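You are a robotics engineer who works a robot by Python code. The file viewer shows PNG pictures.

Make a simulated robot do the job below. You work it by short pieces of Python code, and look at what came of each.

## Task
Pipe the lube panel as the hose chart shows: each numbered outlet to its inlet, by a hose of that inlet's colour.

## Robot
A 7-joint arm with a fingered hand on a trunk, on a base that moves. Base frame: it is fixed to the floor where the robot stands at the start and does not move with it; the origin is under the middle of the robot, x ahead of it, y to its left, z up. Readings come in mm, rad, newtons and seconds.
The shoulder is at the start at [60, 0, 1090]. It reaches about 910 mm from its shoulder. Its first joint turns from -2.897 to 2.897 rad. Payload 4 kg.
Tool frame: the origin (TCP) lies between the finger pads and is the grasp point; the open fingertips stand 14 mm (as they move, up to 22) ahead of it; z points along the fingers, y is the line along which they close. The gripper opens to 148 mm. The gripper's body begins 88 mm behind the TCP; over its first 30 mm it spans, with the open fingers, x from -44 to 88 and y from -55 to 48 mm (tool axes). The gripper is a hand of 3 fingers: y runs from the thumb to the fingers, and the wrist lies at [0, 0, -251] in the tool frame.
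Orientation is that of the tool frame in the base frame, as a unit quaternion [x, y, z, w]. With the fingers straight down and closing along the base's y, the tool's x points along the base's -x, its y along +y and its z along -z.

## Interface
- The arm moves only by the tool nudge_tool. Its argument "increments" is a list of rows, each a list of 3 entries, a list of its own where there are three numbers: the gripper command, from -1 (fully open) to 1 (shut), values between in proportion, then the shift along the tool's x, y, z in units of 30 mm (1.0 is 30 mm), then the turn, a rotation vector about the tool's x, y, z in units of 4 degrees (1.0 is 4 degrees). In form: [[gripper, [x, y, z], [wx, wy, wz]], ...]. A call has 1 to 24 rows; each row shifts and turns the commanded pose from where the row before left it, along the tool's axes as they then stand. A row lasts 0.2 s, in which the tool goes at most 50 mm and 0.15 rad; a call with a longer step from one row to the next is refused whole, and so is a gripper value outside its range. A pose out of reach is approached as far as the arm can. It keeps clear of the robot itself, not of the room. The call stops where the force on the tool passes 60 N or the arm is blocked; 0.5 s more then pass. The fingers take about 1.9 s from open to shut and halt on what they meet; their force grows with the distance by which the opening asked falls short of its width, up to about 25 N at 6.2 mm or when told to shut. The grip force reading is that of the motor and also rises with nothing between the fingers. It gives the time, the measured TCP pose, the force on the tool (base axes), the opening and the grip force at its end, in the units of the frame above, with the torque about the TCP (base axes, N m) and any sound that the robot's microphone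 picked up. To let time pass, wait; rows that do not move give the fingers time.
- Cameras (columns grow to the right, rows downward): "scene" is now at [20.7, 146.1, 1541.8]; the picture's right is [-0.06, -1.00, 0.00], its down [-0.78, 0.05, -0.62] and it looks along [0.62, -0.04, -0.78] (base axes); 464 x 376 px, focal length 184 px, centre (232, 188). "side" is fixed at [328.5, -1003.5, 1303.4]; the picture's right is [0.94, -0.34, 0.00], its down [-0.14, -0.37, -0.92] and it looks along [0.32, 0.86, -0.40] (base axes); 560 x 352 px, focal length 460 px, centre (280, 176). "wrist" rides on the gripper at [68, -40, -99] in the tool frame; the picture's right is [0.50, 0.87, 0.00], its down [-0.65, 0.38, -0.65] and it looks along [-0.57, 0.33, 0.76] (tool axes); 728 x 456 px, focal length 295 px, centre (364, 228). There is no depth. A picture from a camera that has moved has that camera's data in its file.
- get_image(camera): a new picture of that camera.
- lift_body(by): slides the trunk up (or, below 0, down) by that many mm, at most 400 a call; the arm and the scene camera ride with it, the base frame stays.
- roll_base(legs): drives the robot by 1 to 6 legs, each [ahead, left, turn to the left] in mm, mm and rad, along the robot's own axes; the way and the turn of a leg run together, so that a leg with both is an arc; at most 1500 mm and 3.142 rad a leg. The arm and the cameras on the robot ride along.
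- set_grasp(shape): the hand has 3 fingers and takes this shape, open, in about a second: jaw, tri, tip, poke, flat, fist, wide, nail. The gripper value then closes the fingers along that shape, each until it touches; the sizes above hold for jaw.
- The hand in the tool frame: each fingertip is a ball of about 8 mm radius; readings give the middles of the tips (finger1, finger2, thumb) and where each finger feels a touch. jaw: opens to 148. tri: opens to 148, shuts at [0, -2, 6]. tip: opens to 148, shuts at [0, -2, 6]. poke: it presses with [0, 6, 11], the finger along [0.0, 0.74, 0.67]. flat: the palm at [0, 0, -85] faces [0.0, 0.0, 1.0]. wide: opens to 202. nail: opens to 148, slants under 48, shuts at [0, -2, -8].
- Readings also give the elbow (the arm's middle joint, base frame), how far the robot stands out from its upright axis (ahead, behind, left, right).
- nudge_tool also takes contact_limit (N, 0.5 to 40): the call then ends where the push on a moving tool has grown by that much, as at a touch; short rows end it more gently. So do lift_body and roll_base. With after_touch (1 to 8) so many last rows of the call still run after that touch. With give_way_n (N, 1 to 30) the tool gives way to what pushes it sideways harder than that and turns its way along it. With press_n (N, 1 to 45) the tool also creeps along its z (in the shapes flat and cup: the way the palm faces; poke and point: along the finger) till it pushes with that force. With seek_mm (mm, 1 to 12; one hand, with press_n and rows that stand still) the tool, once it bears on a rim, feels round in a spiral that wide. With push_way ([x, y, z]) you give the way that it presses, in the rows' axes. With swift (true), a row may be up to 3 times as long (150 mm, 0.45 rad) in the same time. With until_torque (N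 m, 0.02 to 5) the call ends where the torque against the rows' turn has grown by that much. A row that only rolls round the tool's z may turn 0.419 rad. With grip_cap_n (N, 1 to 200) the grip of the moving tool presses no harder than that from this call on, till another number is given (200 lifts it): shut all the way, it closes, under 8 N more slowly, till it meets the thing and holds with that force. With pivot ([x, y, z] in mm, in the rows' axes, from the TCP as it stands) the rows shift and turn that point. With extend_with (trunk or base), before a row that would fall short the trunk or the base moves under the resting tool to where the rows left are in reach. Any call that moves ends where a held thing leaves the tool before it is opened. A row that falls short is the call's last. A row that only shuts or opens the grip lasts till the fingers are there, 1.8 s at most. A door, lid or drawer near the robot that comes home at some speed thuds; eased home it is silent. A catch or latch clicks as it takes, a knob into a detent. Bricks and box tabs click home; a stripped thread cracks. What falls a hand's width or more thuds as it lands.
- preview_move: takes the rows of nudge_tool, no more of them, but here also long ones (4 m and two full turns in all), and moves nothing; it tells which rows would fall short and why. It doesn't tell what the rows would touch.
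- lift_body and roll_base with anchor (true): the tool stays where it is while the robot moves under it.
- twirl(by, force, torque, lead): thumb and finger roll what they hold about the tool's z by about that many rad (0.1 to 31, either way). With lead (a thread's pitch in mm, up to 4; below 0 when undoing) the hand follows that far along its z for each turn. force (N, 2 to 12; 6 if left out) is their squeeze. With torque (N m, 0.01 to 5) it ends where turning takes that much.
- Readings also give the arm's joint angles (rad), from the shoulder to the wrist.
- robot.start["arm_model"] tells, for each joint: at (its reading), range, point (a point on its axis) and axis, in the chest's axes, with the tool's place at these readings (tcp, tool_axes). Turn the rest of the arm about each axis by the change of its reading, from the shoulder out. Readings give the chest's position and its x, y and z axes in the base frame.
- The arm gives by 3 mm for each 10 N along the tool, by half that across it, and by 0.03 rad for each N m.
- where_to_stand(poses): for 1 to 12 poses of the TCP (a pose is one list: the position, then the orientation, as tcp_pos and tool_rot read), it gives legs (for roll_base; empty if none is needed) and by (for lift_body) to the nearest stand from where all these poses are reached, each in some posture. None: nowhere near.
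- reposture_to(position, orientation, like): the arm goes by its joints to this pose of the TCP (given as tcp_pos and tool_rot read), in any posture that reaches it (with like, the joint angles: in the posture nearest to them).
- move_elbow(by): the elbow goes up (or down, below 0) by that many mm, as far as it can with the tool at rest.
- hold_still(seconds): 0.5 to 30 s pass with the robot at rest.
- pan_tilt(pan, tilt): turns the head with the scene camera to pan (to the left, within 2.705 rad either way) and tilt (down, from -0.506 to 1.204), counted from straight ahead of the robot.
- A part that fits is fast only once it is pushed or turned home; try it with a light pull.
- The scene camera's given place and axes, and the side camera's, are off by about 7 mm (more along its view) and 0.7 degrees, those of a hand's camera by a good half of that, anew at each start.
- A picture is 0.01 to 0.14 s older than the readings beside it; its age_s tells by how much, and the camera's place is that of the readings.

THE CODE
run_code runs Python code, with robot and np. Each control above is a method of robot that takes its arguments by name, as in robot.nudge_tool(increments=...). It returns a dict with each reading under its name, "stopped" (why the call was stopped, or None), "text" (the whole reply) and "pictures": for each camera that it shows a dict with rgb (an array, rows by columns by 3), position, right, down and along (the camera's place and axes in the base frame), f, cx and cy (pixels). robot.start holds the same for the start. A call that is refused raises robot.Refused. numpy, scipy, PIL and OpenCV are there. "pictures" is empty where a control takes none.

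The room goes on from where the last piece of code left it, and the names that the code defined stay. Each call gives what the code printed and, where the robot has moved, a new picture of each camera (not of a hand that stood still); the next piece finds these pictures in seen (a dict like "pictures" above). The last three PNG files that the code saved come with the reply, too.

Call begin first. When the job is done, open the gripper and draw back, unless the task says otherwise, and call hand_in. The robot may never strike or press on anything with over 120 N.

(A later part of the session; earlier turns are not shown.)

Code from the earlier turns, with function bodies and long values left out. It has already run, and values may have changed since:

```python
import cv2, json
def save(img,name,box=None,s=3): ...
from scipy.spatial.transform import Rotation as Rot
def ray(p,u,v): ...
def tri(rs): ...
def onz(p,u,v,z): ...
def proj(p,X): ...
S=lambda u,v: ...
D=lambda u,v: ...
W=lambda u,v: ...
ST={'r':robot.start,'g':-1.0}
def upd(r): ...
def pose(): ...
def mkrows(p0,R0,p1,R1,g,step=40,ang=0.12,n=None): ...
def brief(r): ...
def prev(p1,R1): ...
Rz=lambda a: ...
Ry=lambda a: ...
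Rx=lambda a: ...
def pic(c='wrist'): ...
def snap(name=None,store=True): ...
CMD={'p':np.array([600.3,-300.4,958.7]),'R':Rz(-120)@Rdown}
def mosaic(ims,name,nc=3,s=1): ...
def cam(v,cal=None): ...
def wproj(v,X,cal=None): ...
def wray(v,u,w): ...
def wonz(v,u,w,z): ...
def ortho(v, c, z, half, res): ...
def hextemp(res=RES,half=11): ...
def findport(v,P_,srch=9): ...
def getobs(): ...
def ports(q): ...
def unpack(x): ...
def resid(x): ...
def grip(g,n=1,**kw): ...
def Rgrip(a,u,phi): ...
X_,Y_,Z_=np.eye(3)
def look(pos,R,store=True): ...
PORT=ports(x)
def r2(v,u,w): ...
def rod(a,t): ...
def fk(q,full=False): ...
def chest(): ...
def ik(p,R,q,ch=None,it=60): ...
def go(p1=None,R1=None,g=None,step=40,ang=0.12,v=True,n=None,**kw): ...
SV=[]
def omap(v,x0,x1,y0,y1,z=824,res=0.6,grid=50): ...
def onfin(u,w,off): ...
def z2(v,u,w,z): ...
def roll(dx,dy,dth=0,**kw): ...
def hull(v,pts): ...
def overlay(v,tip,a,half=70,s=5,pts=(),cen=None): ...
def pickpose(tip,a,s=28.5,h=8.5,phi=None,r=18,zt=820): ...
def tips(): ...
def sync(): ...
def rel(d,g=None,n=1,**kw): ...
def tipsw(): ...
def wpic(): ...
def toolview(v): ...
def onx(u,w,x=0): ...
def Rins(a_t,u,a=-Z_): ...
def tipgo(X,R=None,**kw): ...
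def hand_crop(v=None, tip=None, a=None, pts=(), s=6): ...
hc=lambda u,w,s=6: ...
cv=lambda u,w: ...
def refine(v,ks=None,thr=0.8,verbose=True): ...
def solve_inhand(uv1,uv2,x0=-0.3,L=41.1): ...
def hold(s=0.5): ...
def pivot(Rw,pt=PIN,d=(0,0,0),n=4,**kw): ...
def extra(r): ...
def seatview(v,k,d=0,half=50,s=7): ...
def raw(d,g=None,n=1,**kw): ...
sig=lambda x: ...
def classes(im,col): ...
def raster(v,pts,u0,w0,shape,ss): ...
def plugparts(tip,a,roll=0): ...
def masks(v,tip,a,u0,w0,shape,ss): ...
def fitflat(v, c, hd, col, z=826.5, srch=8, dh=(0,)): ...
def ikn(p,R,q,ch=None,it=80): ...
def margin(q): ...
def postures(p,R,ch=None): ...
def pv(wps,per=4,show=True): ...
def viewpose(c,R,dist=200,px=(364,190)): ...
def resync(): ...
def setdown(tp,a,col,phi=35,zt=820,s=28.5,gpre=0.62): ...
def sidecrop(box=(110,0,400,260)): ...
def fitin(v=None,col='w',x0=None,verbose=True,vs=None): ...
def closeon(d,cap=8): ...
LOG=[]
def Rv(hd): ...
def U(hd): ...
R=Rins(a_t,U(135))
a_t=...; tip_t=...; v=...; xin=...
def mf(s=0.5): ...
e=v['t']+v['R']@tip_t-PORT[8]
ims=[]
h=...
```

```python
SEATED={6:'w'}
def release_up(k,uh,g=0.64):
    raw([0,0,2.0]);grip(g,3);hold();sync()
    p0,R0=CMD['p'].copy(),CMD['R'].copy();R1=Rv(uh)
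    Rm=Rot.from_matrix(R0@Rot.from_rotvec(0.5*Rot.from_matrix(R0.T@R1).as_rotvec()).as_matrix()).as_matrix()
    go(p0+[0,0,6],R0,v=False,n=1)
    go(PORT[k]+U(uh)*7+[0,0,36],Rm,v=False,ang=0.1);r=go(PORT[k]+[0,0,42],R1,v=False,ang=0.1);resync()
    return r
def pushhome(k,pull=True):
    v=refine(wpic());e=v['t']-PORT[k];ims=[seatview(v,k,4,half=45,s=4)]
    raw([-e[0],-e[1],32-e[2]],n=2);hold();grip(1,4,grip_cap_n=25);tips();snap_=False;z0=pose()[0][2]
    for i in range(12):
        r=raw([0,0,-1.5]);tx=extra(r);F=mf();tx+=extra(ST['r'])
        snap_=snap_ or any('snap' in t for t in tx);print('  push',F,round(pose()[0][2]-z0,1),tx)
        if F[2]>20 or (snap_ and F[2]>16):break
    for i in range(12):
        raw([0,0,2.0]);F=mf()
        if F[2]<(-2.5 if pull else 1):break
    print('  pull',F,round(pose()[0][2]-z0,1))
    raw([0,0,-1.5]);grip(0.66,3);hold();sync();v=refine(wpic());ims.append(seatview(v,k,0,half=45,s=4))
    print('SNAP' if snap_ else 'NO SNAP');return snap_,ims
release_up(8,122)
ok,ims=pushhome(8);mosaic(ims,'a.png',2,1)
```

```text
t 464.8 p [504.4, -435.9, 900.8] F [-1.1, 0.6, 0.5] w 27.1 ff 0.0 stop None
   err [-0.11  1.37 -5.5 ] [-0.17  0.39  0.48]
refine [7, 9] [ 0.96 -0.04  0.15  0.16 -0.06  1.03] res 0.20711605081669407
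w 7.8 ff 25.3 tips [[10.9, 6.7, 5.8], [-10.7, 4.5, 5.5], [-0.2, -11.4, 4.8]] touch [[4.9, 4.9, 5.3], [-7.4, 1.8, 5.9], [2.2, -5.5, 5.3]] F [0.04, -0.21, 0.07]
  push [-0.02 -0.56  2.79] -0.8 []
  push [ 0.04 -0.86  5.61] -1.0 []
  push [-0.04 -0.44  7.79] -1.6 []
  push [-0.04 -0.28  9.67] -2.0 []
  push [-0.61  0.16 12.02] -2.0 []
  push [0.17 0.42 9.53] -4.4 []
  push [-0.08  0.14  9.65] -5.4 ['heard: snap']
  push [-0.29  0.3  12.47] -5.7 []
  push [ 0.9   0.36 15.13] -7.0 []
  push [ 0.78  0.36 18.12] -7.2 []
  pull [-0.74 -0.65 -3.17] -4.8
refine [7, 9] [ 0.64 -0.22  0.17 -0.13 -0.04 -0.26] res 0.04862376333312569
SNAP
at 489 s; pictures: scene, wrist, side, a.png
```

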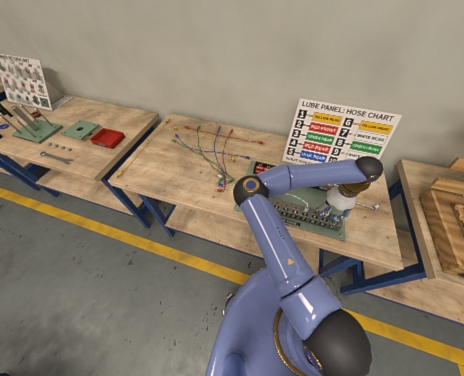

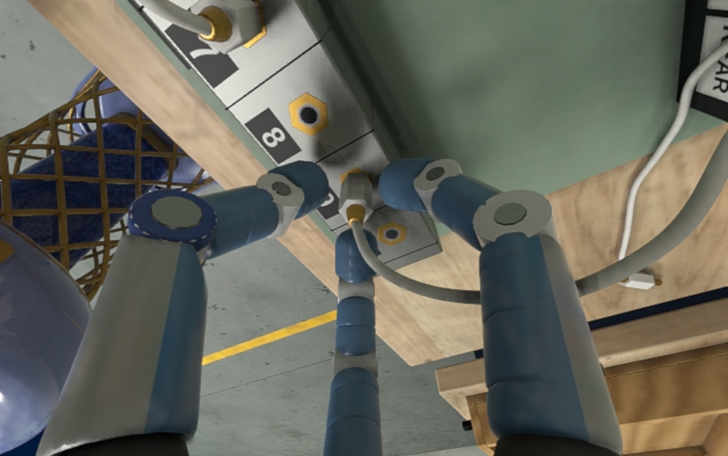

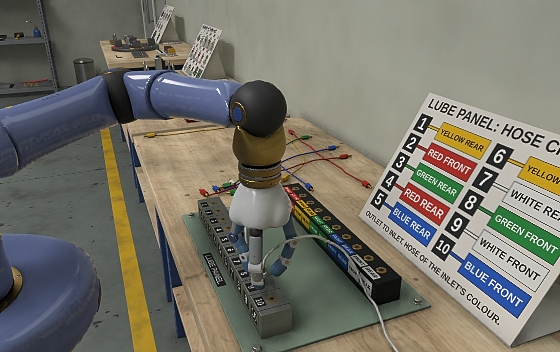

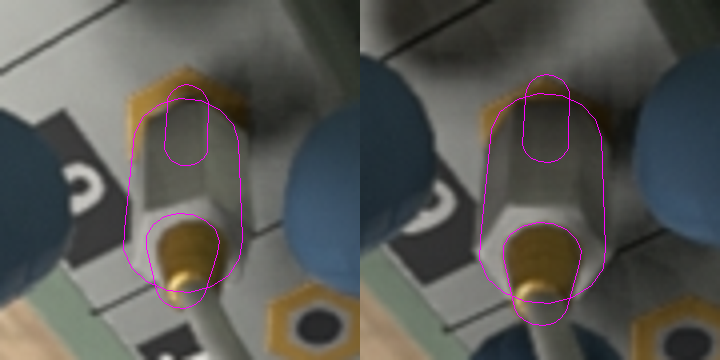

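```python
SEATED[8]='w'
def retreat(uh,h=130):
    go(CMD['p']+[0,0,22],v=False,step=12);go(CMD['p']+U(uh)*30+[0,0,40],v=False,step=20);go(CMD['p']+[0,0,h-62],v=False)
retreat(122)
A=look([560,-520,1050],Rv(180),False);grip(-0.6,2)
A=look([600,-560,1000],Rv(210),False)
save(omap(A,450,850,-780,-380,res=0.6),'a.png',None,1);print(ST['r']['joint angles'])
```

```text
[-0.412, 1.152, -1.531, 1.41, -1.991, -1.597, 1.627]
at 498 s; pictures: scene, wrist, side, a.png
```

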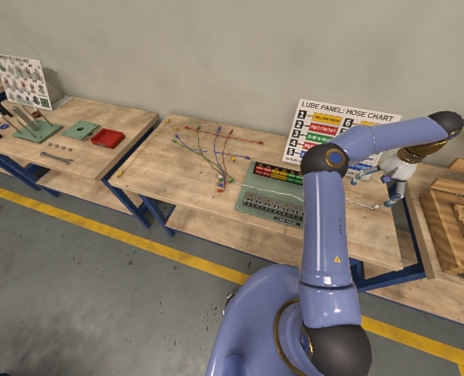

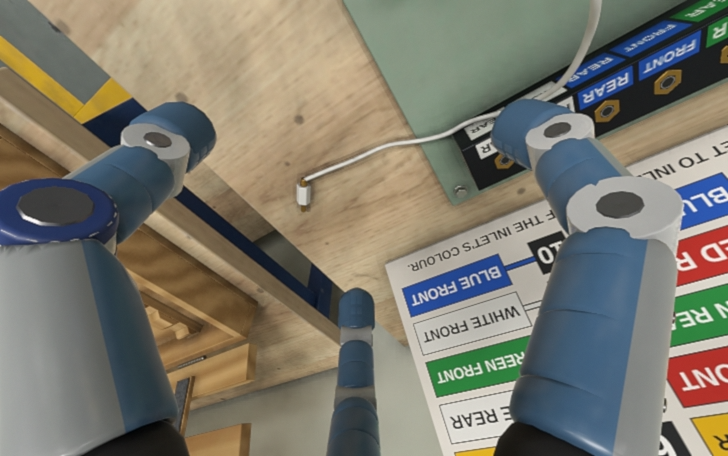

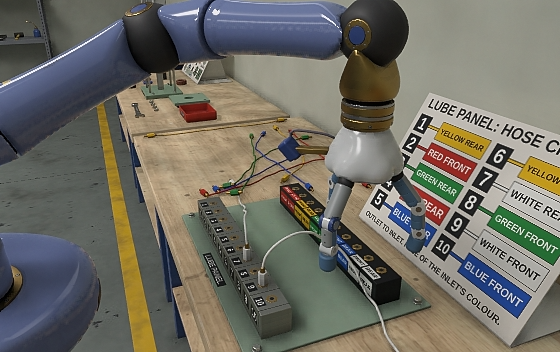

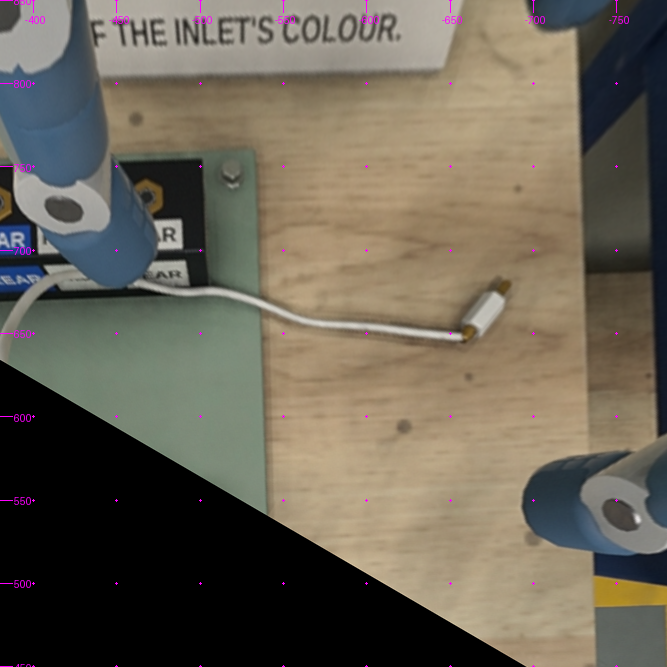

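```python
def handspheres(r=11.,rt=None):
    out=[]
    for az,rr in ((30,r),(150,r),(270,rt or r)):
        e=np.array([np.cos(np.radians(az)),np.sin(np.radians(az)),0])
        ch=[(rr,5,8),(rr+16.5,-10,9.5),(45+0.55*(rr-14),-41,11.5),(34,-88,12)]
        for (r0,z0,s0),(r1,z1,s1) in zip(ch,ch[1:]):
            for t in np.linspace(0,1,5)[:-1]: out.append((e*(r0+(r1-r0)*t)+Z_*(z0+(z1-z0)*t),s0+(s1-s0)*t,'f%d'%az))
    for az in range(0,360,30): out.append((np.array([33*np.cos(np.radians(az)),33*np.sin(np.radians(az)),-103]),15,'body'))
    for z,s in((-130,42),(-170,42),(-210,45),(-251,55)): out.append((np.array([0,0,z]),s,'arm'))
    out.append((np.array([73,-42,-105]),21,'cam'))
    return out
EROW=(PORT[9]-PORT[0]);EROW/=np.linalg.norm(EROW);NROW=np.cross(Z_,EROW)
def clearance(p,R,r=11.,skip=(),hh=50):
    res={}
    for c,s,nm in handspheres(r):
        X=p+R@c
        for k in SEATED:
            if k in skip:continue
            d=X-PORT[k];rho=np.hypot(d[0],d[1])
            dd=min(np.hypot(max(rho-7.5,0),max(d[2]-22.5,0)),np.hypot(max(rho-3.5,0),max(d[2]-32,0)))-s
            res[(nm,k)]=min(res.get((nm,k),99),dd)
        for b,(k0,n0,n1) in dict(ob=(0,-33,16),ib=(10,-28,14)).items():
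            d=X-PORT[k0];q=np.array([max(-26-d@EROW,d@EROW-368,0),max(n0-d@NROW,d@NROW-n1,0),max(d[2],0)])
            res[(nm,b)]=min(res.get((nm,b),99),np.linalg.norm(q)-s)
        if -660-s<X[1]<-225+s: res[(nm,'chart')]=min(res.get((nm,'chart'),99),((797-X[0])*0.88+(X[2]-820)*0.475)-s)
    return [(k[0],k[1],round(float(x),1)) for k,x in sorted(res.items(),key=lambda kv:kv[1])[:3]]
def nominal(phi): 
    a=np.array([0,-np.sin(np.radians(phi)),np.cos(np.radians(phi))]);return np.array([0,6.4,8.9])+27*a,a
def inspose(k,uh,phi=52,h=-8):
    tt,aa=nominal(phi);R=Rins(aa,U(uh));return PORT[k]+[0,0,h]-R@tt,R
for uh in (110,122,135,150,165): print(uh,clearance(*inspose(18,uh)))
p,R=pickpose([664+18.5,-671-15.5,826.5],U(-40),phi=35);print(clearance(p,R,20))
vp=viewpose([664,-671,826.5],R,210)
r=pv([([600,-600,1020],Rv(-40)),(vp+[0,0,60],R),(p,R),([650,-620,980],Rv(-40)),([660,-540,1000],Rv(50)),([690,-470,1000],Rv(135)),inspose(18,135),(PORT[18]+[0,0,25],Rv(122))],per=3)
```

```text
110 [('f270', 'ib', -5.6), ('f30', 'ib', 12.7), ('f150', 'ib', 12.7)]
122 [('f270', 'ib', -5.6), ('f30', 'ib', 12.7), ('f150', 'ib', 12.7)]
135 [('f270', 'ib', -5.6), ('f30', 'ib', 12.7), ('f150', 'ib', 12.7)]
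150 [('f270', 'ib', -4.9), ('f30', 'ib', 12.7), ('f150', 'ib', 12.7)]
165 [('f270', 'ib', -4.2), ('f30', 'ib', 12.7), ('f150', 'ib', 12.7)]
[('arm', 'ob', 57.7), ('arm', 8, 65.8), ('body', 'ib', 90.9)]
PV: every row is in reach
fingertips at the last pose, as now bent (base frame): [[765.0, -435.0, 890.0], [667.0, -496.0, 890.0], [663.0, -381.0, 890.0]]
at 498 s; pictures: scene, wrist, side
```

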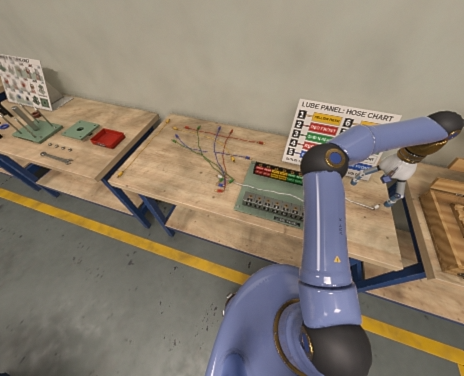

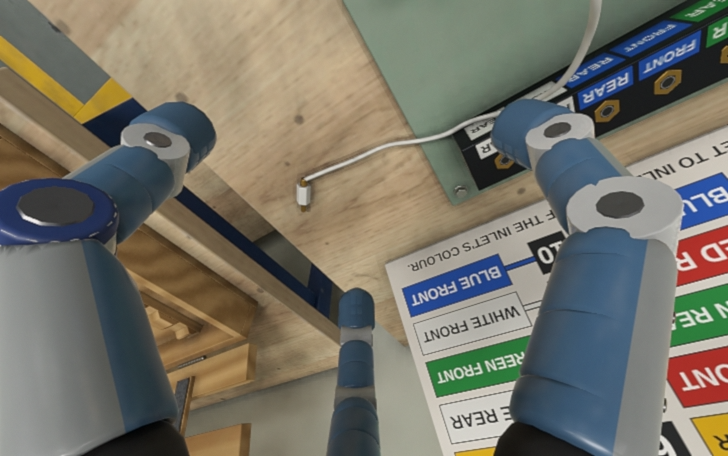

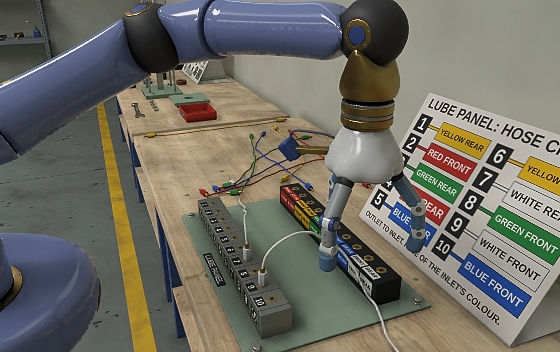

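```python
def path(wps,**kw):
    for P_,R_ in wps:
        r=go(P_,R_,v=False,**kw)
        if r['bad'] and (r['stopped'] or 'short' in r['text']): raise RuntimeError('path stopped')
def pick(c,hd,col,zt=820,phi=35,lift=50,srch=8,dh=(-15,0,15),s=28.5,cap=8,dist=200):
    global tip_t,a_t,xin
    R=Rgrip(U(hd),Z_,phi);vp=viewpose([c[0],c[1],zt+6.5],R,dist)
    path([(vp+[0,0,50],R)],g=0.2);path([(vp,R)]);resync();v=wpic()
    tp,a,q=fitflat(v,c,hd,col,z=zt+6.5,srch=srch,dh=dh);ims=[cv2.resize(overlay(v,tp,a,half=45,s=4),(360,360))]
    if q<0.2: mosaic(ims,'a.png',1);raise RuntimeError('poor fit')
    v,tp2,a2,d=setdown(tp,a,col,phi=phi,zt=zt,s=s);ims.append(cv2.resize(overlay(v,tp2,a2,half=60,s=3),(360,360)))
    if np.linalg.norm(d)>6 or min(tipsw()[:2,2])>zt+12: mosaic(ims,'a.png',2);raise RuntimeError('bad setdown')
    closeon(d,cap);raw([0,0,10],n=3);raw([0,0,lift-10],n=3);hold();tips();v=wpic();LOG.append(v)
    tip_t,a_t,xin=fitin(v,col);ims.append(hand_crop(v,tip_t,a_t,s=3));mosaic(ims,'a.png',3)
path([([600,-600,1020],Rv(-40))],ang=0.14)
pick((664,-671),-40,'w')
```

```text
fit w centre [ 662.32 -667.56] hd -39.1 q 0.64
fit w centre [ 661.23 -667.03] hd -39.1 q 0.46
t 509.5 p [660.0, -664.3, 839.7] F [0.0, -0.7, 1.4] w 28.0 ff 0.1 stop stopped in row 7: the force on the tool changed by as much as was asked; the commanded pose now lies on the row's line, as far along as the tool got
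   err [0.86 0.67 4.39] [ 0.08  0.07 -0.32]
   >> touch: [[22.2, 17.6, 11.0], [-21.8, 16.0, 10.9], -]
   >> stopped in row 7: the force on the tool changed by as much as was asked; the commanded pose now lies on the row's line, as far along as the tool got
w 27.9 ff 0.0 tips [[19.8, 11.5, 5.4], [-19.1, 11.2, 6.2], [-0.1, -22.0, 6.2]] touch [[21.7, 18.3, 11.2], [-21.8, 17.5, 11.0], None] F [0.26, 0.3, 2.2]
finger z [827.48 827.28]
dz 0.4836490708665906
fit w centre [ 660.6  -666.15] hd -39.2 q 0.63
correction [-2.48  0.65  0.  ] along/lat -2.330156700759192 -1.0659653293609672 dh 0.21917060999322852
w 11.0 ff 8.2 tips [[12.2, 2.9, 4.6], [-11.7, 2.4, 5.6], [0.4, -8.4, 4.4]] touch [[7.0, 4.9, 5.4], [-6.8, 5.3, 6.1], [-0.3, -2.9, 7.2]] F [-1.49, 0.26, 3.85]
   z [829.9  829.71 839.26]
w 10.0 ff 7.7 tips [[11.2, 3.6, 4.3], [-11.0, 1.2, 3.7], [-0.2, -5.5, 2.7]] touch [[6.0, 3.4, 8.0], [-6.2, 4.2, 7.4], None] F [-0.37, -0.14, -0.58]
inhand mid [-0.4   7.01  8.72] phi 38.0 yaw 1.2 tip [ 0.17 -9.62 29.98] score 78
at 530 s; pictures: scene, wrist, side, a.png
```

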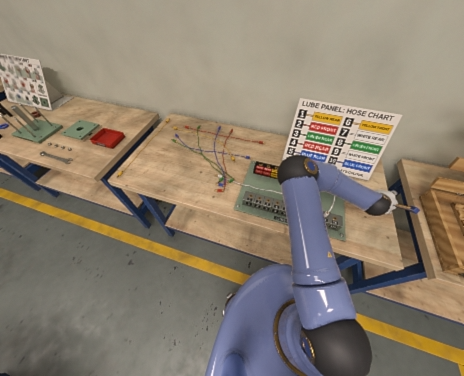

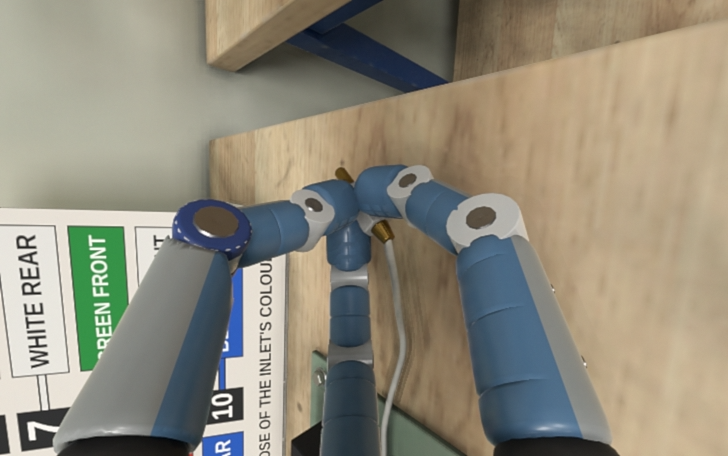

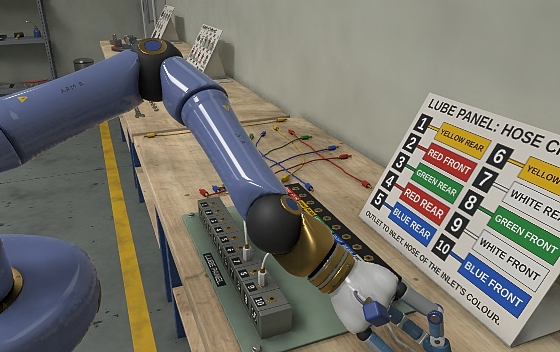

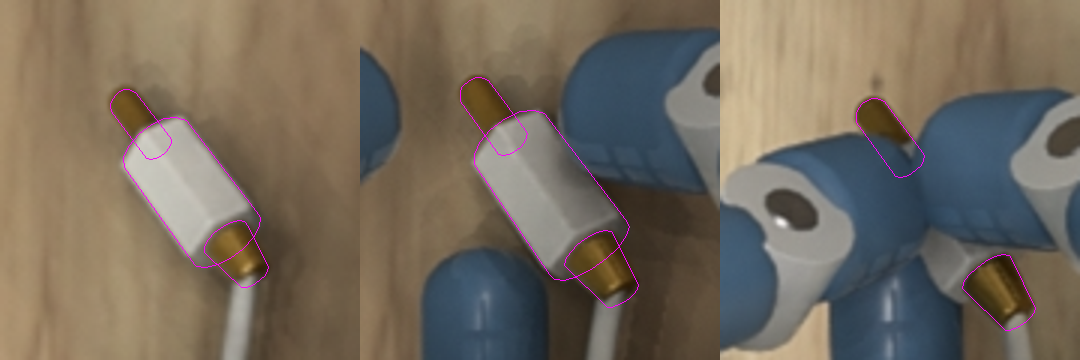

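```python
def hover(k,uh,col,cap=11):
    global tip_t,a_t,xin,HV
    tt,aa=nominal(48);R=Rins(aa,U(uh));path([(PORT[k]+[0,0,30]-R@tt,R)],step=20);grip(1,2,grip_cap_n=cap);resync()
    v=wpic();tip_t,a_t,xin=fitin(v,col);ims=[hand_crop(v,tip_t,a_t,s=3)]
    aa=a_t.copy();aa[0]=np.clip(aa[0],-0.12,0.12);R=Rins(aa,U(uh));print('clear',clearance(PORT[k]+[0,0,-8]-R@tip_t,R))
    path([(PORT[k]+[0,0,9]-R@tip_t,R)],step=10);resync()
    v=refine(wpic());tip_t,a_t,xin=fitin(v,col,x0=xin);e=v['t']+v['R']@tip_t-PORT[k];print('  tip-port',e,'axis',v['R']@a_t)
    ims.append(hand_crop(v,tip_t,a_t,[PORT[k]],s=3));HV=v;LOG.append(v);tips()
    return e,ims
def probe(e,h0=1.5):
    raw([-e[0],-e[1],0]);raw([0,0,h0-e[2]],n=2);h=h0;F0=mf(0.8);out=[]
    while h>-5.4:
        r=raw([0,0,-1]);h-=1;F=mf()-F0;out.append((h,round(F[2],1)))
        if F[2]>3.7 or (F[2]>2.4 and h>-2):
            print('BLOCKED',out,F);return False,h,F
    print('probe',out,F);im=hand_crop(None,tip_t,a_t,s=3)
    grip(1,2,grip_cap_n=16)
    while h>-12:
        r=raw([0,0,-1.3]);h-=1.3;F=mf()-F0;print('  h %.1f'%h,F,ST['r'].get('touch')[2] if ST['r'].get('touch') else None,extra(r))
        if F[2]>5.2 or r['stopped']:break
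    return True,h,F
path([([650,-620,980],Rv(-40)),([660,-540,1000],Rv(50)),([690,-470,1000],Rv(135))],ang=0.12)
e,ims=hover(18,135,'w');mosaic(ims,'a.png',2)
```

```text
t 531.1 p [660.4, -650.4, 915.5] F [0.9, 0.8, -0.7] w 9.6 ff 8.2 stop stopped in row 4: the held thing left the tool; the commanded pose is now the measured one
   err [ 10.4 -30.4 -64.5] [-24.11 -29.79   0.87]
   >> touch: [[5.8, 5.3, 7.6], [-6.0, 4.0, 6.9], -]
   >> stopped in row 4: the held thing left the tool; the commanded pose is now the measured one
Traceback (most recent call last):
  File "code59", line 23, in <module>
    path([([650,-620,980],Rv(-40)),([660,-540,1000],Rv(50)),([690,-470,1000],Rv(135))],ang=0.12)
    ~~~~^^^^^^^^^^^^^^^^^^^^^^^^^^^^^^^^^^^^^^^^^^^^^^^^^^^^^^^^^^^^^^^^^^^^^^^^^^^^^^^^^^^^^^^^
  File "code58", line 5, in path
    if r['bad'] and (r['stopped'] or 'short' in r['text']): raise RuntimeError('path stopped')
                                                            ^^^^^^^^^^^^^^^^^^^^^^^^^^^^^^^^^^
RuntimeError: path stopped
at 531 s; pictures: scene, wrist, side
```

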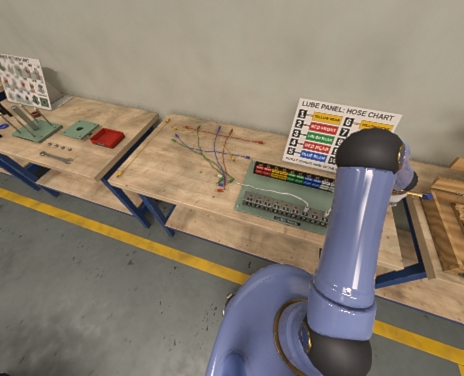

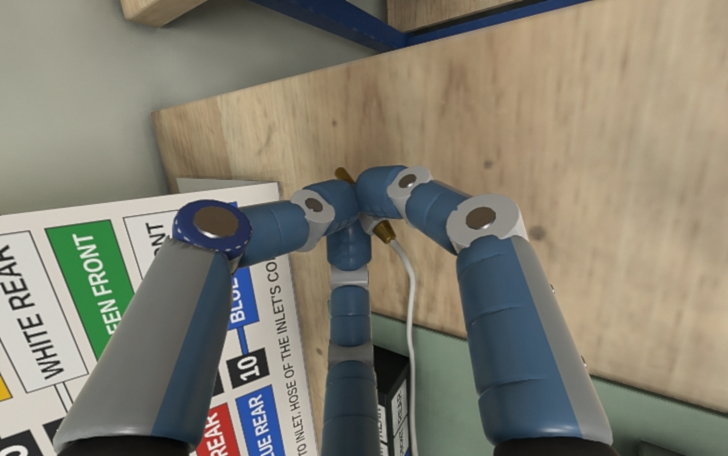

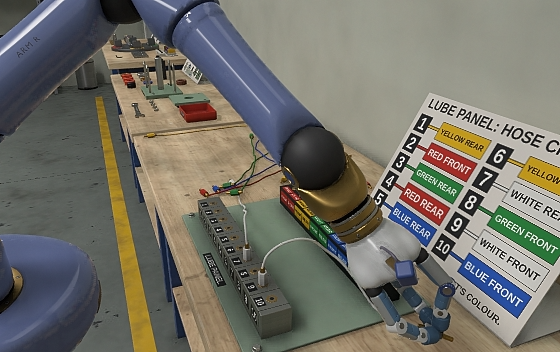

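```python
def held():
    t=ST['r'].get('touch');return bool(t) and sum(x is not None for x in t)>=2 and ST['r']['grip_width']>4
def path(wps,**kw):
    for P_,R_ in wps:
        for tries in range(4):
            r=go(P_,R_,v=False,**kw)
            if r['stopped'] and 'held thing left' in r['stopped'] and held(): print('  (still held, going on)');continue
            break
        if r['bad'] and (r['stopped'] or 'short' in r['text']): raise RuntimeError('path stopped')
path([([650,-620,980],Rv(-40)),([660,-540,1000],Rv(50)),([690,-470,1000],Rv(135))],ang=0.12)
e,ims=hover(18,135,'w');mosaic(ims,'a.png',2)
```

```text
inhand mid [-0.24  7.31  8.54] phi 44.6 yaw 1.6 tip [  0.51 -11.65  27.75] score 57
clear [('f270', 'ib', -1.8), ('f30', 'ib', 12.0), ('f150', 'ib', 12.5)]
refine [9, 17, 18] [-0.24  0.43 -0.2  -0.11  0.23  0.47] res 0.1445290097875045
inhand mid [-0.31  7.51  9.36] phi 46.3 yaw 2.1 tip [  0.68 -12.01  27.98] score 55
  tip-port [0.96 1.24 9.17] axis [-0.01  0.03 -1.  ]
w 9.9 ff 11.1 tips [[9.5, 2.9, 3.8], [-9.8, 1.6, 3.6], [0.1, -4.8, 1.3]] touch [[4.4, 3.3, 7.4], [-5.6, 3.4, 7.0], None] F [-0.09, -0.15, -0.33]
at 551 s; pictures: scene, wrist, side, a.png
```

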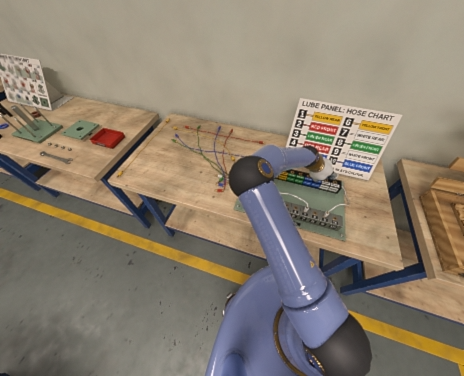

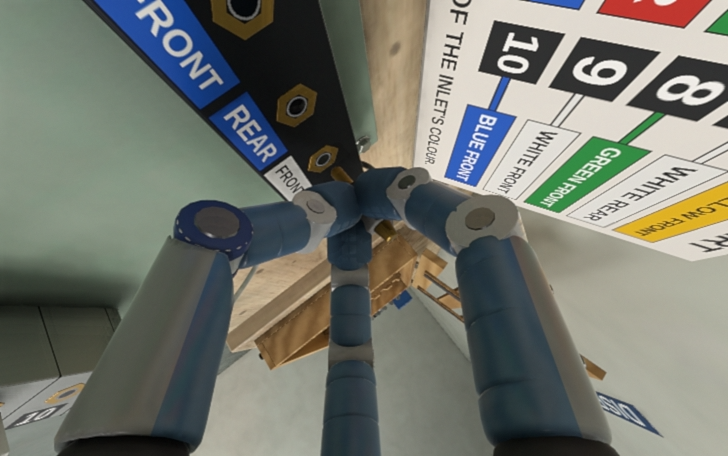

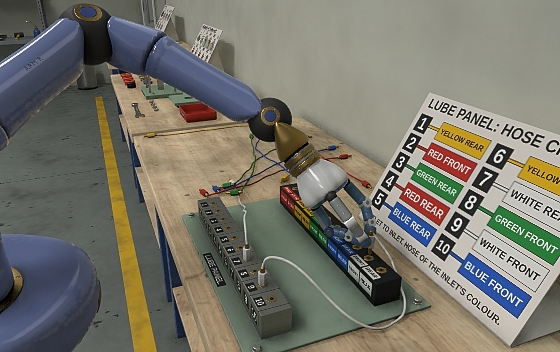

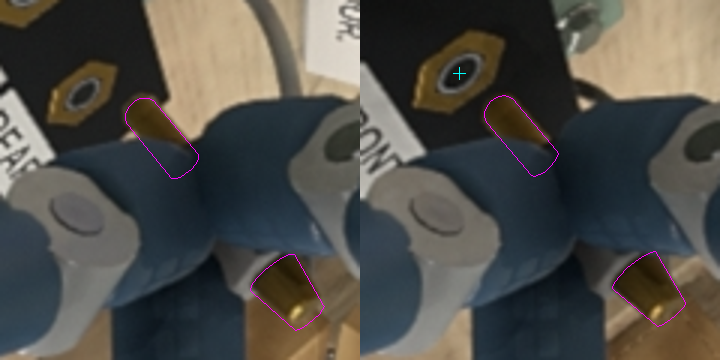

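```python
ok,h,F=probe(e);ims=[hand_crop(None,tip_t,a_t,s=3)]
if ok:
    release_up(18,122);ok,im2=pushhome(18);ims+=im2
mosaic(ims,'a.png',3)
```

```text
probe [(0.5, np.float64(-0.4)), (-0.5, np.float64(0.0)), (-1.5, np.float64(0.4)), (-2.5, np.float64(1.2)), (-3.5, np.float64(2.0)), (-4.5, np.float64(1.1)), (-5.5, np.float64(1.1))] [-0.28 -0.38  1.12]
  h -6.8 [-0.22 -0.48  3.78] None []
  h -8.1 [ 0.01 -0.21  4.51] None []
  h -9.4 [-0.4   0.2   2.83] None []
  h -10.7 [-0.26 -0.56  4.58] None []
  h -12.0 [-0.23  0.28  6.46] None []
refine [16, 17, 19] [-1.17 -0.27 -0.63  0.14  0.07 -0.71] res 0.21762144683565057
w 9.0 ff 17.2 tips [[10.1, 6.3, 6.1], [-10.5, 5.6, 5.3], [0.4, -10.5, 5.2]] touch [[5.8, 3.7, 5.6], [-7.4, 3.3, 5.3], [0.4, -4.5, 4.8]] F [-0.13, -0.1, 0.37]
  push [0.21 0.55 0.54] -0.3 []
  push [0.6  0.6  2.17] -0.8 []
  push [-0.05  0.1   4.8 ] -1.5 []
  push [0.58 0.45 6.77] -2.9 []
  push [0.49 0.76 8.2 ] -3.0 []
  push [ 0.08  2.15 11.31] -3.8 []
  push [-0.31  1.19 12.23] -5.0 []
  push [ 0.85  1.32 11.69] -6.6 ['heard: snap']
  push [0.53 1.65 9.7 ] -8.4 []
  push [ 0.19  1.73 12.73] -8.6 []
  push [ 1.48  2.19 14.84] -8.8 []
  push [ 1.44  2.8  18.89] -9.8 []
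  pull [ 0.45  1.78 -3.75] -4.9
refine [16, 17, 19] [-0.54  0.61  0.55  0.28  0.04 -0.48] res 0.28709230378123607
SNAP
at 603 s; pictures: scene, wrist, side, a.png
```

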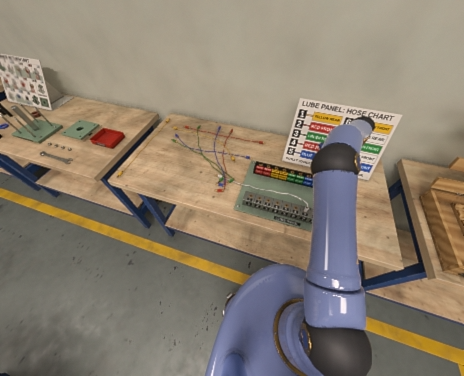

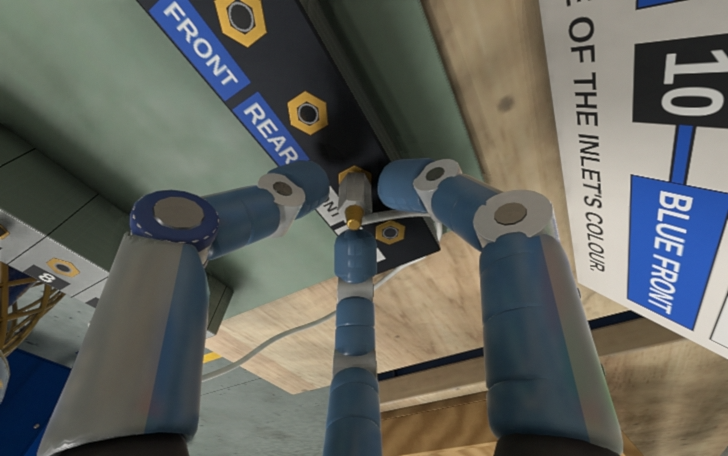

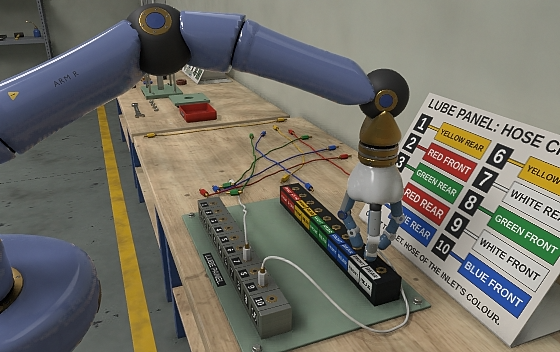

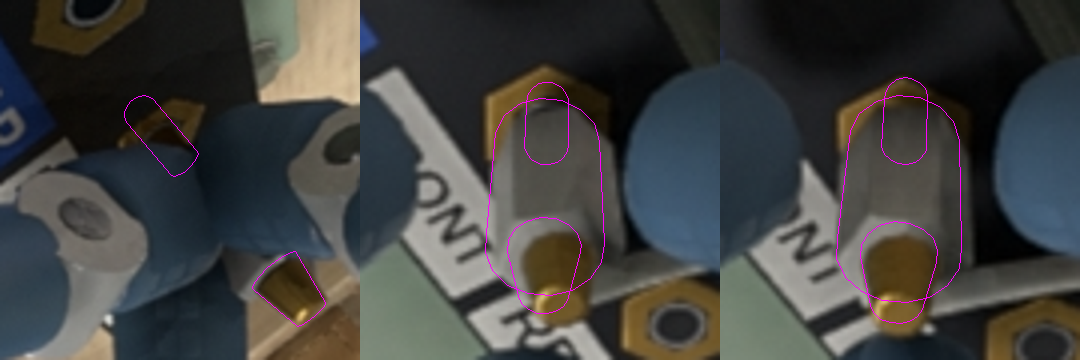

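```python
SEATED[18]='w'
retreat(122)
A=look([670,-440,980],Rv(140),False);grip(-0.6,2);hold();A=refine(wpic())
B=look([660,-450,980],Rv(200),False)
mosaic([omap(A,620,780,-560,-380,z=871,res=0.3,grid=20),omap(refine(B),620,780,-560,-380,z=871,res=0.3,grid=20)],'a.png',2,1)
```

```text
refine [17, 19] [ 1.24  0.88 -0.52  0.21 -0.17  0.2 ] res 0.06820761778115525
t 610.9 p [666.2, -440.9, 980.8] F [0.3, -0.1, -1.1] w 116.2 ff 0.2 stop None
   err [6.2 9.1 0.8] [ -0.1    0.07 -41.35]
   >> out of reach, approached as far as the arm can: row 4 (row 4: joint 5, 7 at its end (1 is at the shoulder); short by 2.0 mm and 0.122 rad)
SHORT time: 610.9
tcp_pos: [666.2, -440.9, 980.8]
tool_rot: [0.826, 0.564, -0.001, 0.0]
ft_force: [0.3, -0.1, -1.1]
moment: [0.02, 0.03, 0.0]
grip_width: 116.2
finger_force: 0.2
shape: jaw
fingertips: [[57.9, 32.7, 5.9], [-58.0, 32.4, 5.8], [-0.1, -66.4, 6.3]]
joint angles: [-0.152, 0.775, -0.412, 1.196, -2.841, -1.232, -3.021]
elbow: [358.0, -372.1, 1305.3]
out of reach, approached as far as the arm can: row 4 (row 4: joint 5, 7 at its end (1 is at the shoulder); short by 2.0 mm and 0.122 rad)
joints allow a turn about the tool's z of: [6.283, 0.0]
trunk travel left (down, up): [-524.0, 66.0]
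robot x, y, heading: [37.2, -399.4, 0.003]
stands out: [697.0, 349.0, 342.0, 309.0]
chest position: [40.4, -398.2, 1090.3]
chest axes: [[1.0, 0.0031, -0.0001], [-0.0031, 1.0, 0.0], [0.0001, 0.0, 1.0]]
head pan, tilt: [0.351, 0.948]
refine [7, 17, 19] [ 0.67  0.11 -0.02  0.13  0.06  0.2 ] res 0.16996263077965068
at 611 s; pictures: scene, wrist, side, a.png
```

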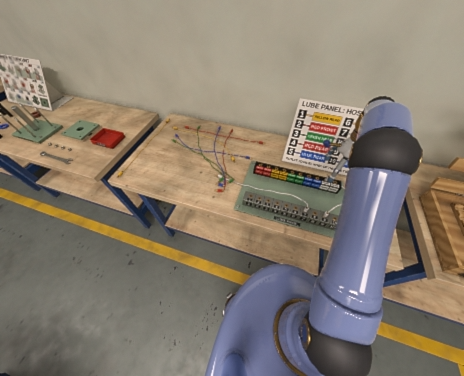

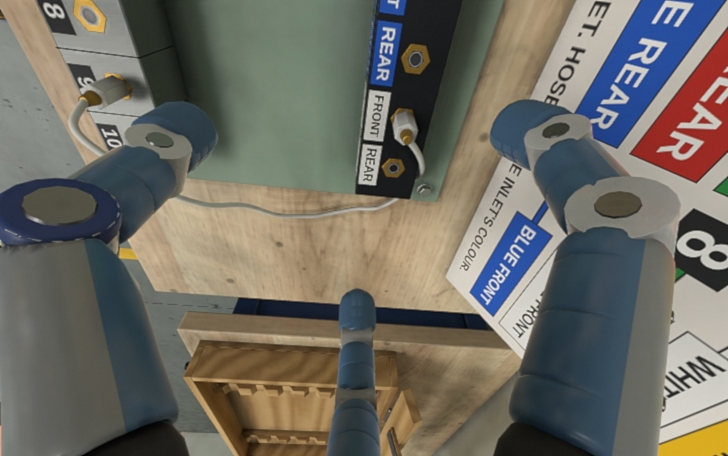

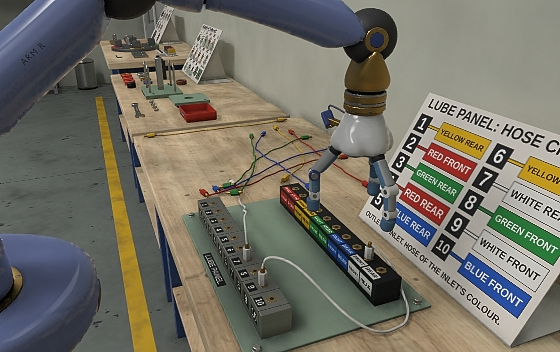

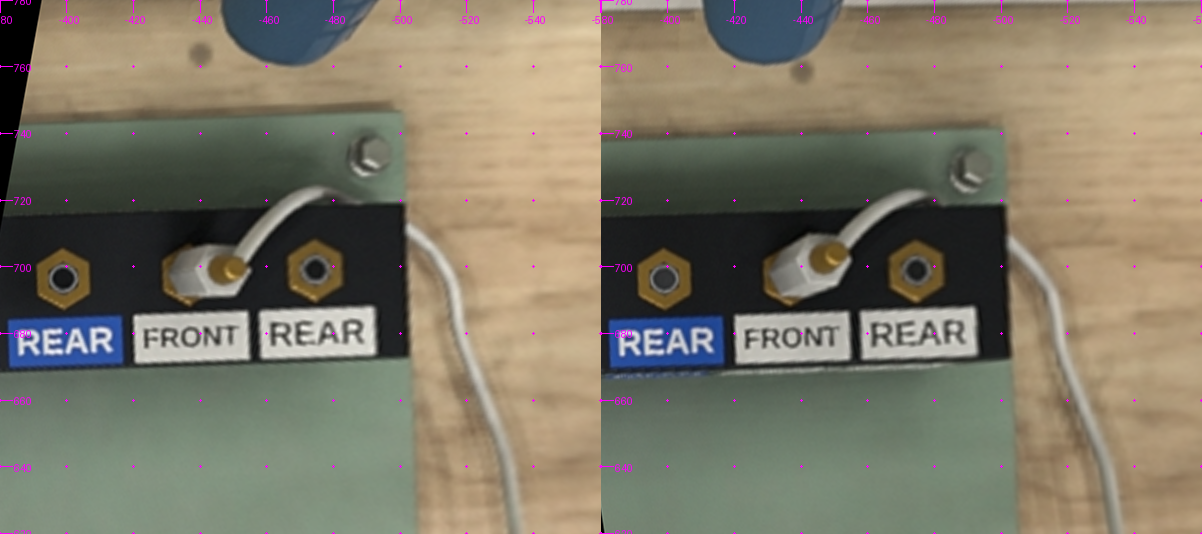

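```python
def repost(p,R,branch=1,j7=None):
    ps=[q for q in postures(p,R) if q[5]*branch>0 and (j7 is None or q[6]*j7>0)]
    ps=sorted(ps,key=lambda q:abs(q[2])-margin(q));q=ps[0]
    r=upd(robot.reposture_to(position=[float(x) for x in p],orientation=[float(x) for x in Rot.from_matrix(R).as_quat()],like=[float(x) for x in q]))
    CMD['p'],CMD['R']=np.array(p,float),R.copy();resync();print('repost',np.round(q,2),r['joint angles'],r['stopped'])
def base_to(x,y):
    bx,by,th=ST['r']['robot x, y, heading'];d=Rz(-np.degrees(th))@np.array([x-bx,y-by,0]);roll(d[0],d[1],-th if abs(th)>0.01 else 0)
path([([500,-400,1130],CMD['R'])]);repost([480,-400,1130],Rv(150))
base_to(70,60);grip(-1,2)
SV=[]
for pos,R in [([570,150,1060],Rx(30)@Rv(150)),([690,150,1060],Rx(30)@Rv(150)),([640,230,1000],Rv(240)),([700,60,960],Rv(240))]:
    SV.append(look(pos,R,False))
mosaic([omap(v,430,1000,-130,570,res=0.8) for v in SV],'a.png',2,1)
```

```text
t 612.4 p [598.5, -421.7, 1042.9] F [-0.6, 0.9, 0.0] w 116.2 ff 0.0 stop None
   err [ 98.5 -21.7 -87.1] [-0.38  0.15 -0.51]
   >> out of reach, approached as far as the arm can: row 3 (row 3: joint 5, 7 at its end (1 is at the shoulder); short by 19.0 mm and 0.017 rad)
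Traceback (most recent call last):
  File "code63", line 9, in <module>
    path([([500,-400,1130],CMD['R'])]);repost([480,-400,1130],Rv(150))
    ~~~~^^^^^^^^^^^^^^^^^^^^^^^^^^^^^^
  File "code60", line 10, in path
    if r['bad'] and (r['stopped'] or 'short' in r['text']): raise RuntimeError('path stopped')
                                                            ^^^^^^^^^^^^^^^^^^^^^^^^^^^^^^^^^^
RuntimeError: path stopped
at 612 s; pictures: scene, wrist, side
```

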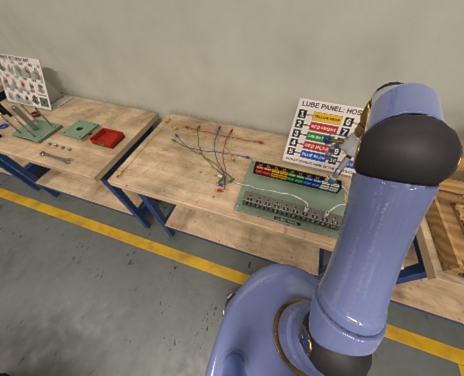

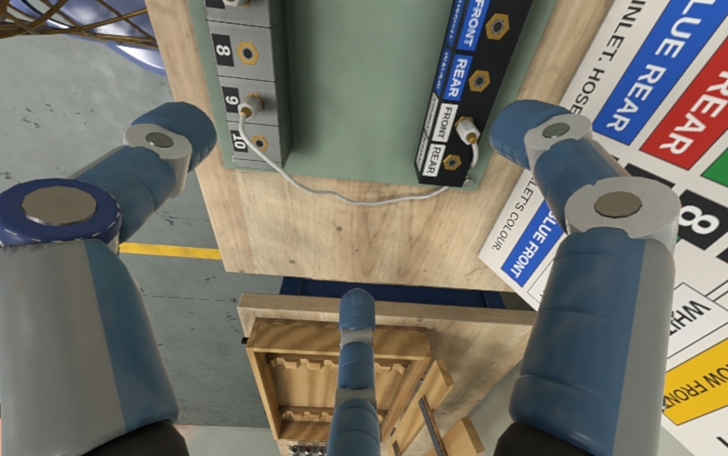

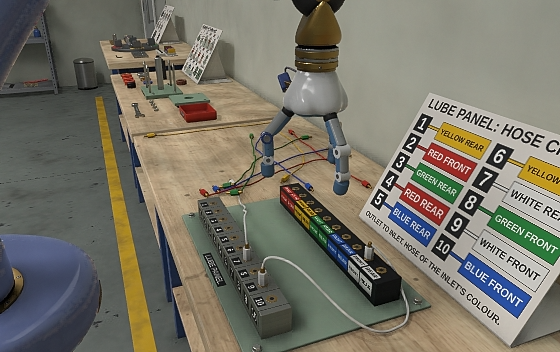

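```python
path([([580,-420,1060],Rv(90)),([520,-400,1130],Rv(90))]);repost([500,-400,1140],Rv(150))
base_to(70,60);grip(-1,2)
SV=[]
for pos,R in [([570,150,1060],Rx(30)@Rv(150)),([690,150,1060],Rx(30)@Rv(150)),([640,230,1000],Rv(240)),([700,60,960],Rv(240))]:
    SV.append(look(pos,R,False))
mosaic([omap(v,430,1000,-130,570,res=0.8) for v in SV],'a.png',2,1)
```

```text
repost [ 0.18  0.12  0.2   1.65 -0.02  1.37  0.54] [0.236, 0.12, 0.255, 1.653, -0.031, 1.372, 0.546] None
rolled [73.6, 64.2, -0.007] [73.3, 64.2, 1087.6] None []
at 636 s; pictures: scene, wrist, side, a.png
```

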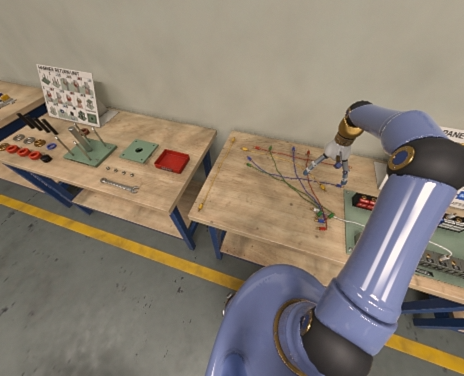

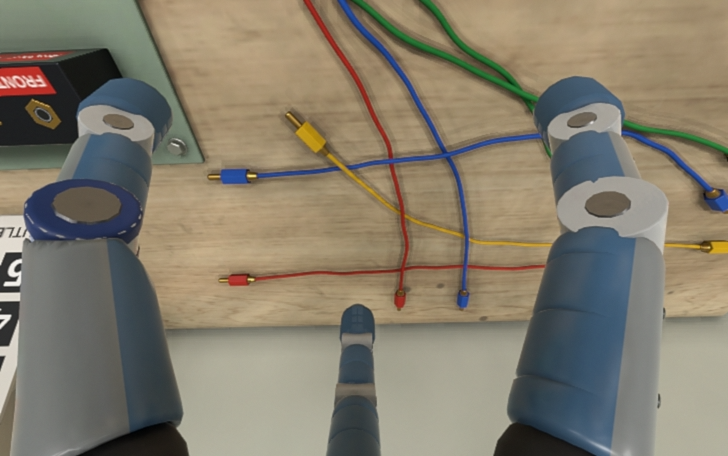

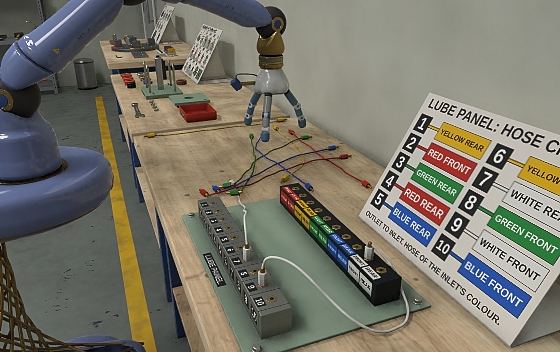

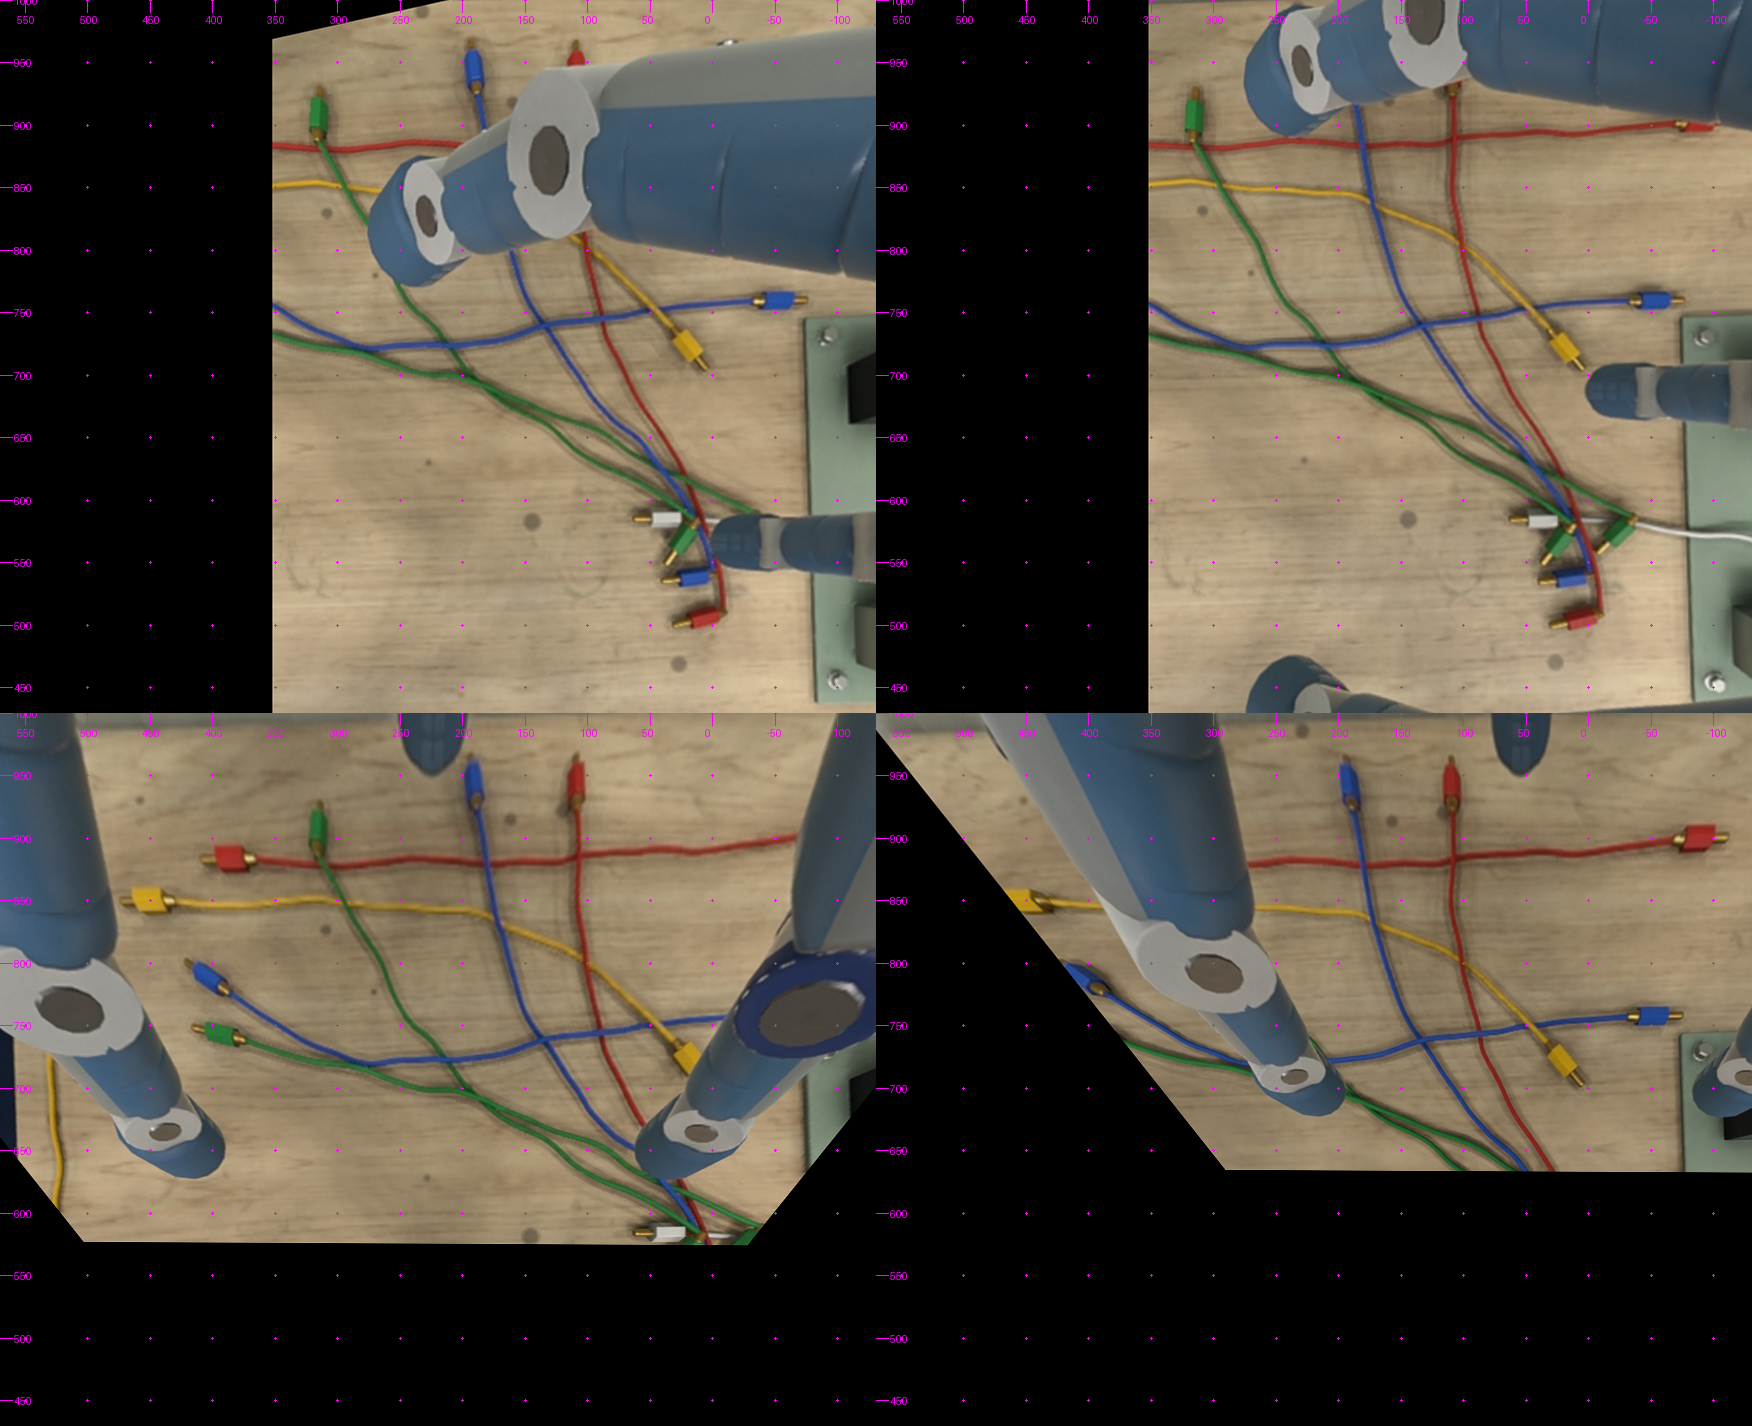

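```python
path([([560,0,1020],Rv(200))]);base_to(60,-250)
A=look([590,-110,940],Rv(240),False);B=look([590,-100,940],Rv(300),False);C=look([575,-120,940],Rv(180),False)
mosaic([omap(refine(v),500,660,-220,80,z=828,res=0.5,grid=20) for v in (A,B,C)],'a.png',3,1);print(ST['r']['joint angles'])
```

```text
rolled [58.9, -248.2, -0.002] [61.6, -251.1, 1087.4] None []
refine [10, 11] [-0.91  0.55 -1.25  0.19  0.3  -0.  ] res 0.06600135137153984
refine [10, 12] [ 0.13 -0.47 -0.53 -0.06  0.08  0.02] res 0.06870817264260154
refine [0, 1, 2, 10, 11] [-0.14 -0.59 -0.06  0.06  0.12  0.  ] res 0.06561234944314265
[-0.176, 0.51, 0.138, 1.742, -0.087, 0.892, 0.351]
at 649 s; pictures: scene, wrist, side, a.png
```

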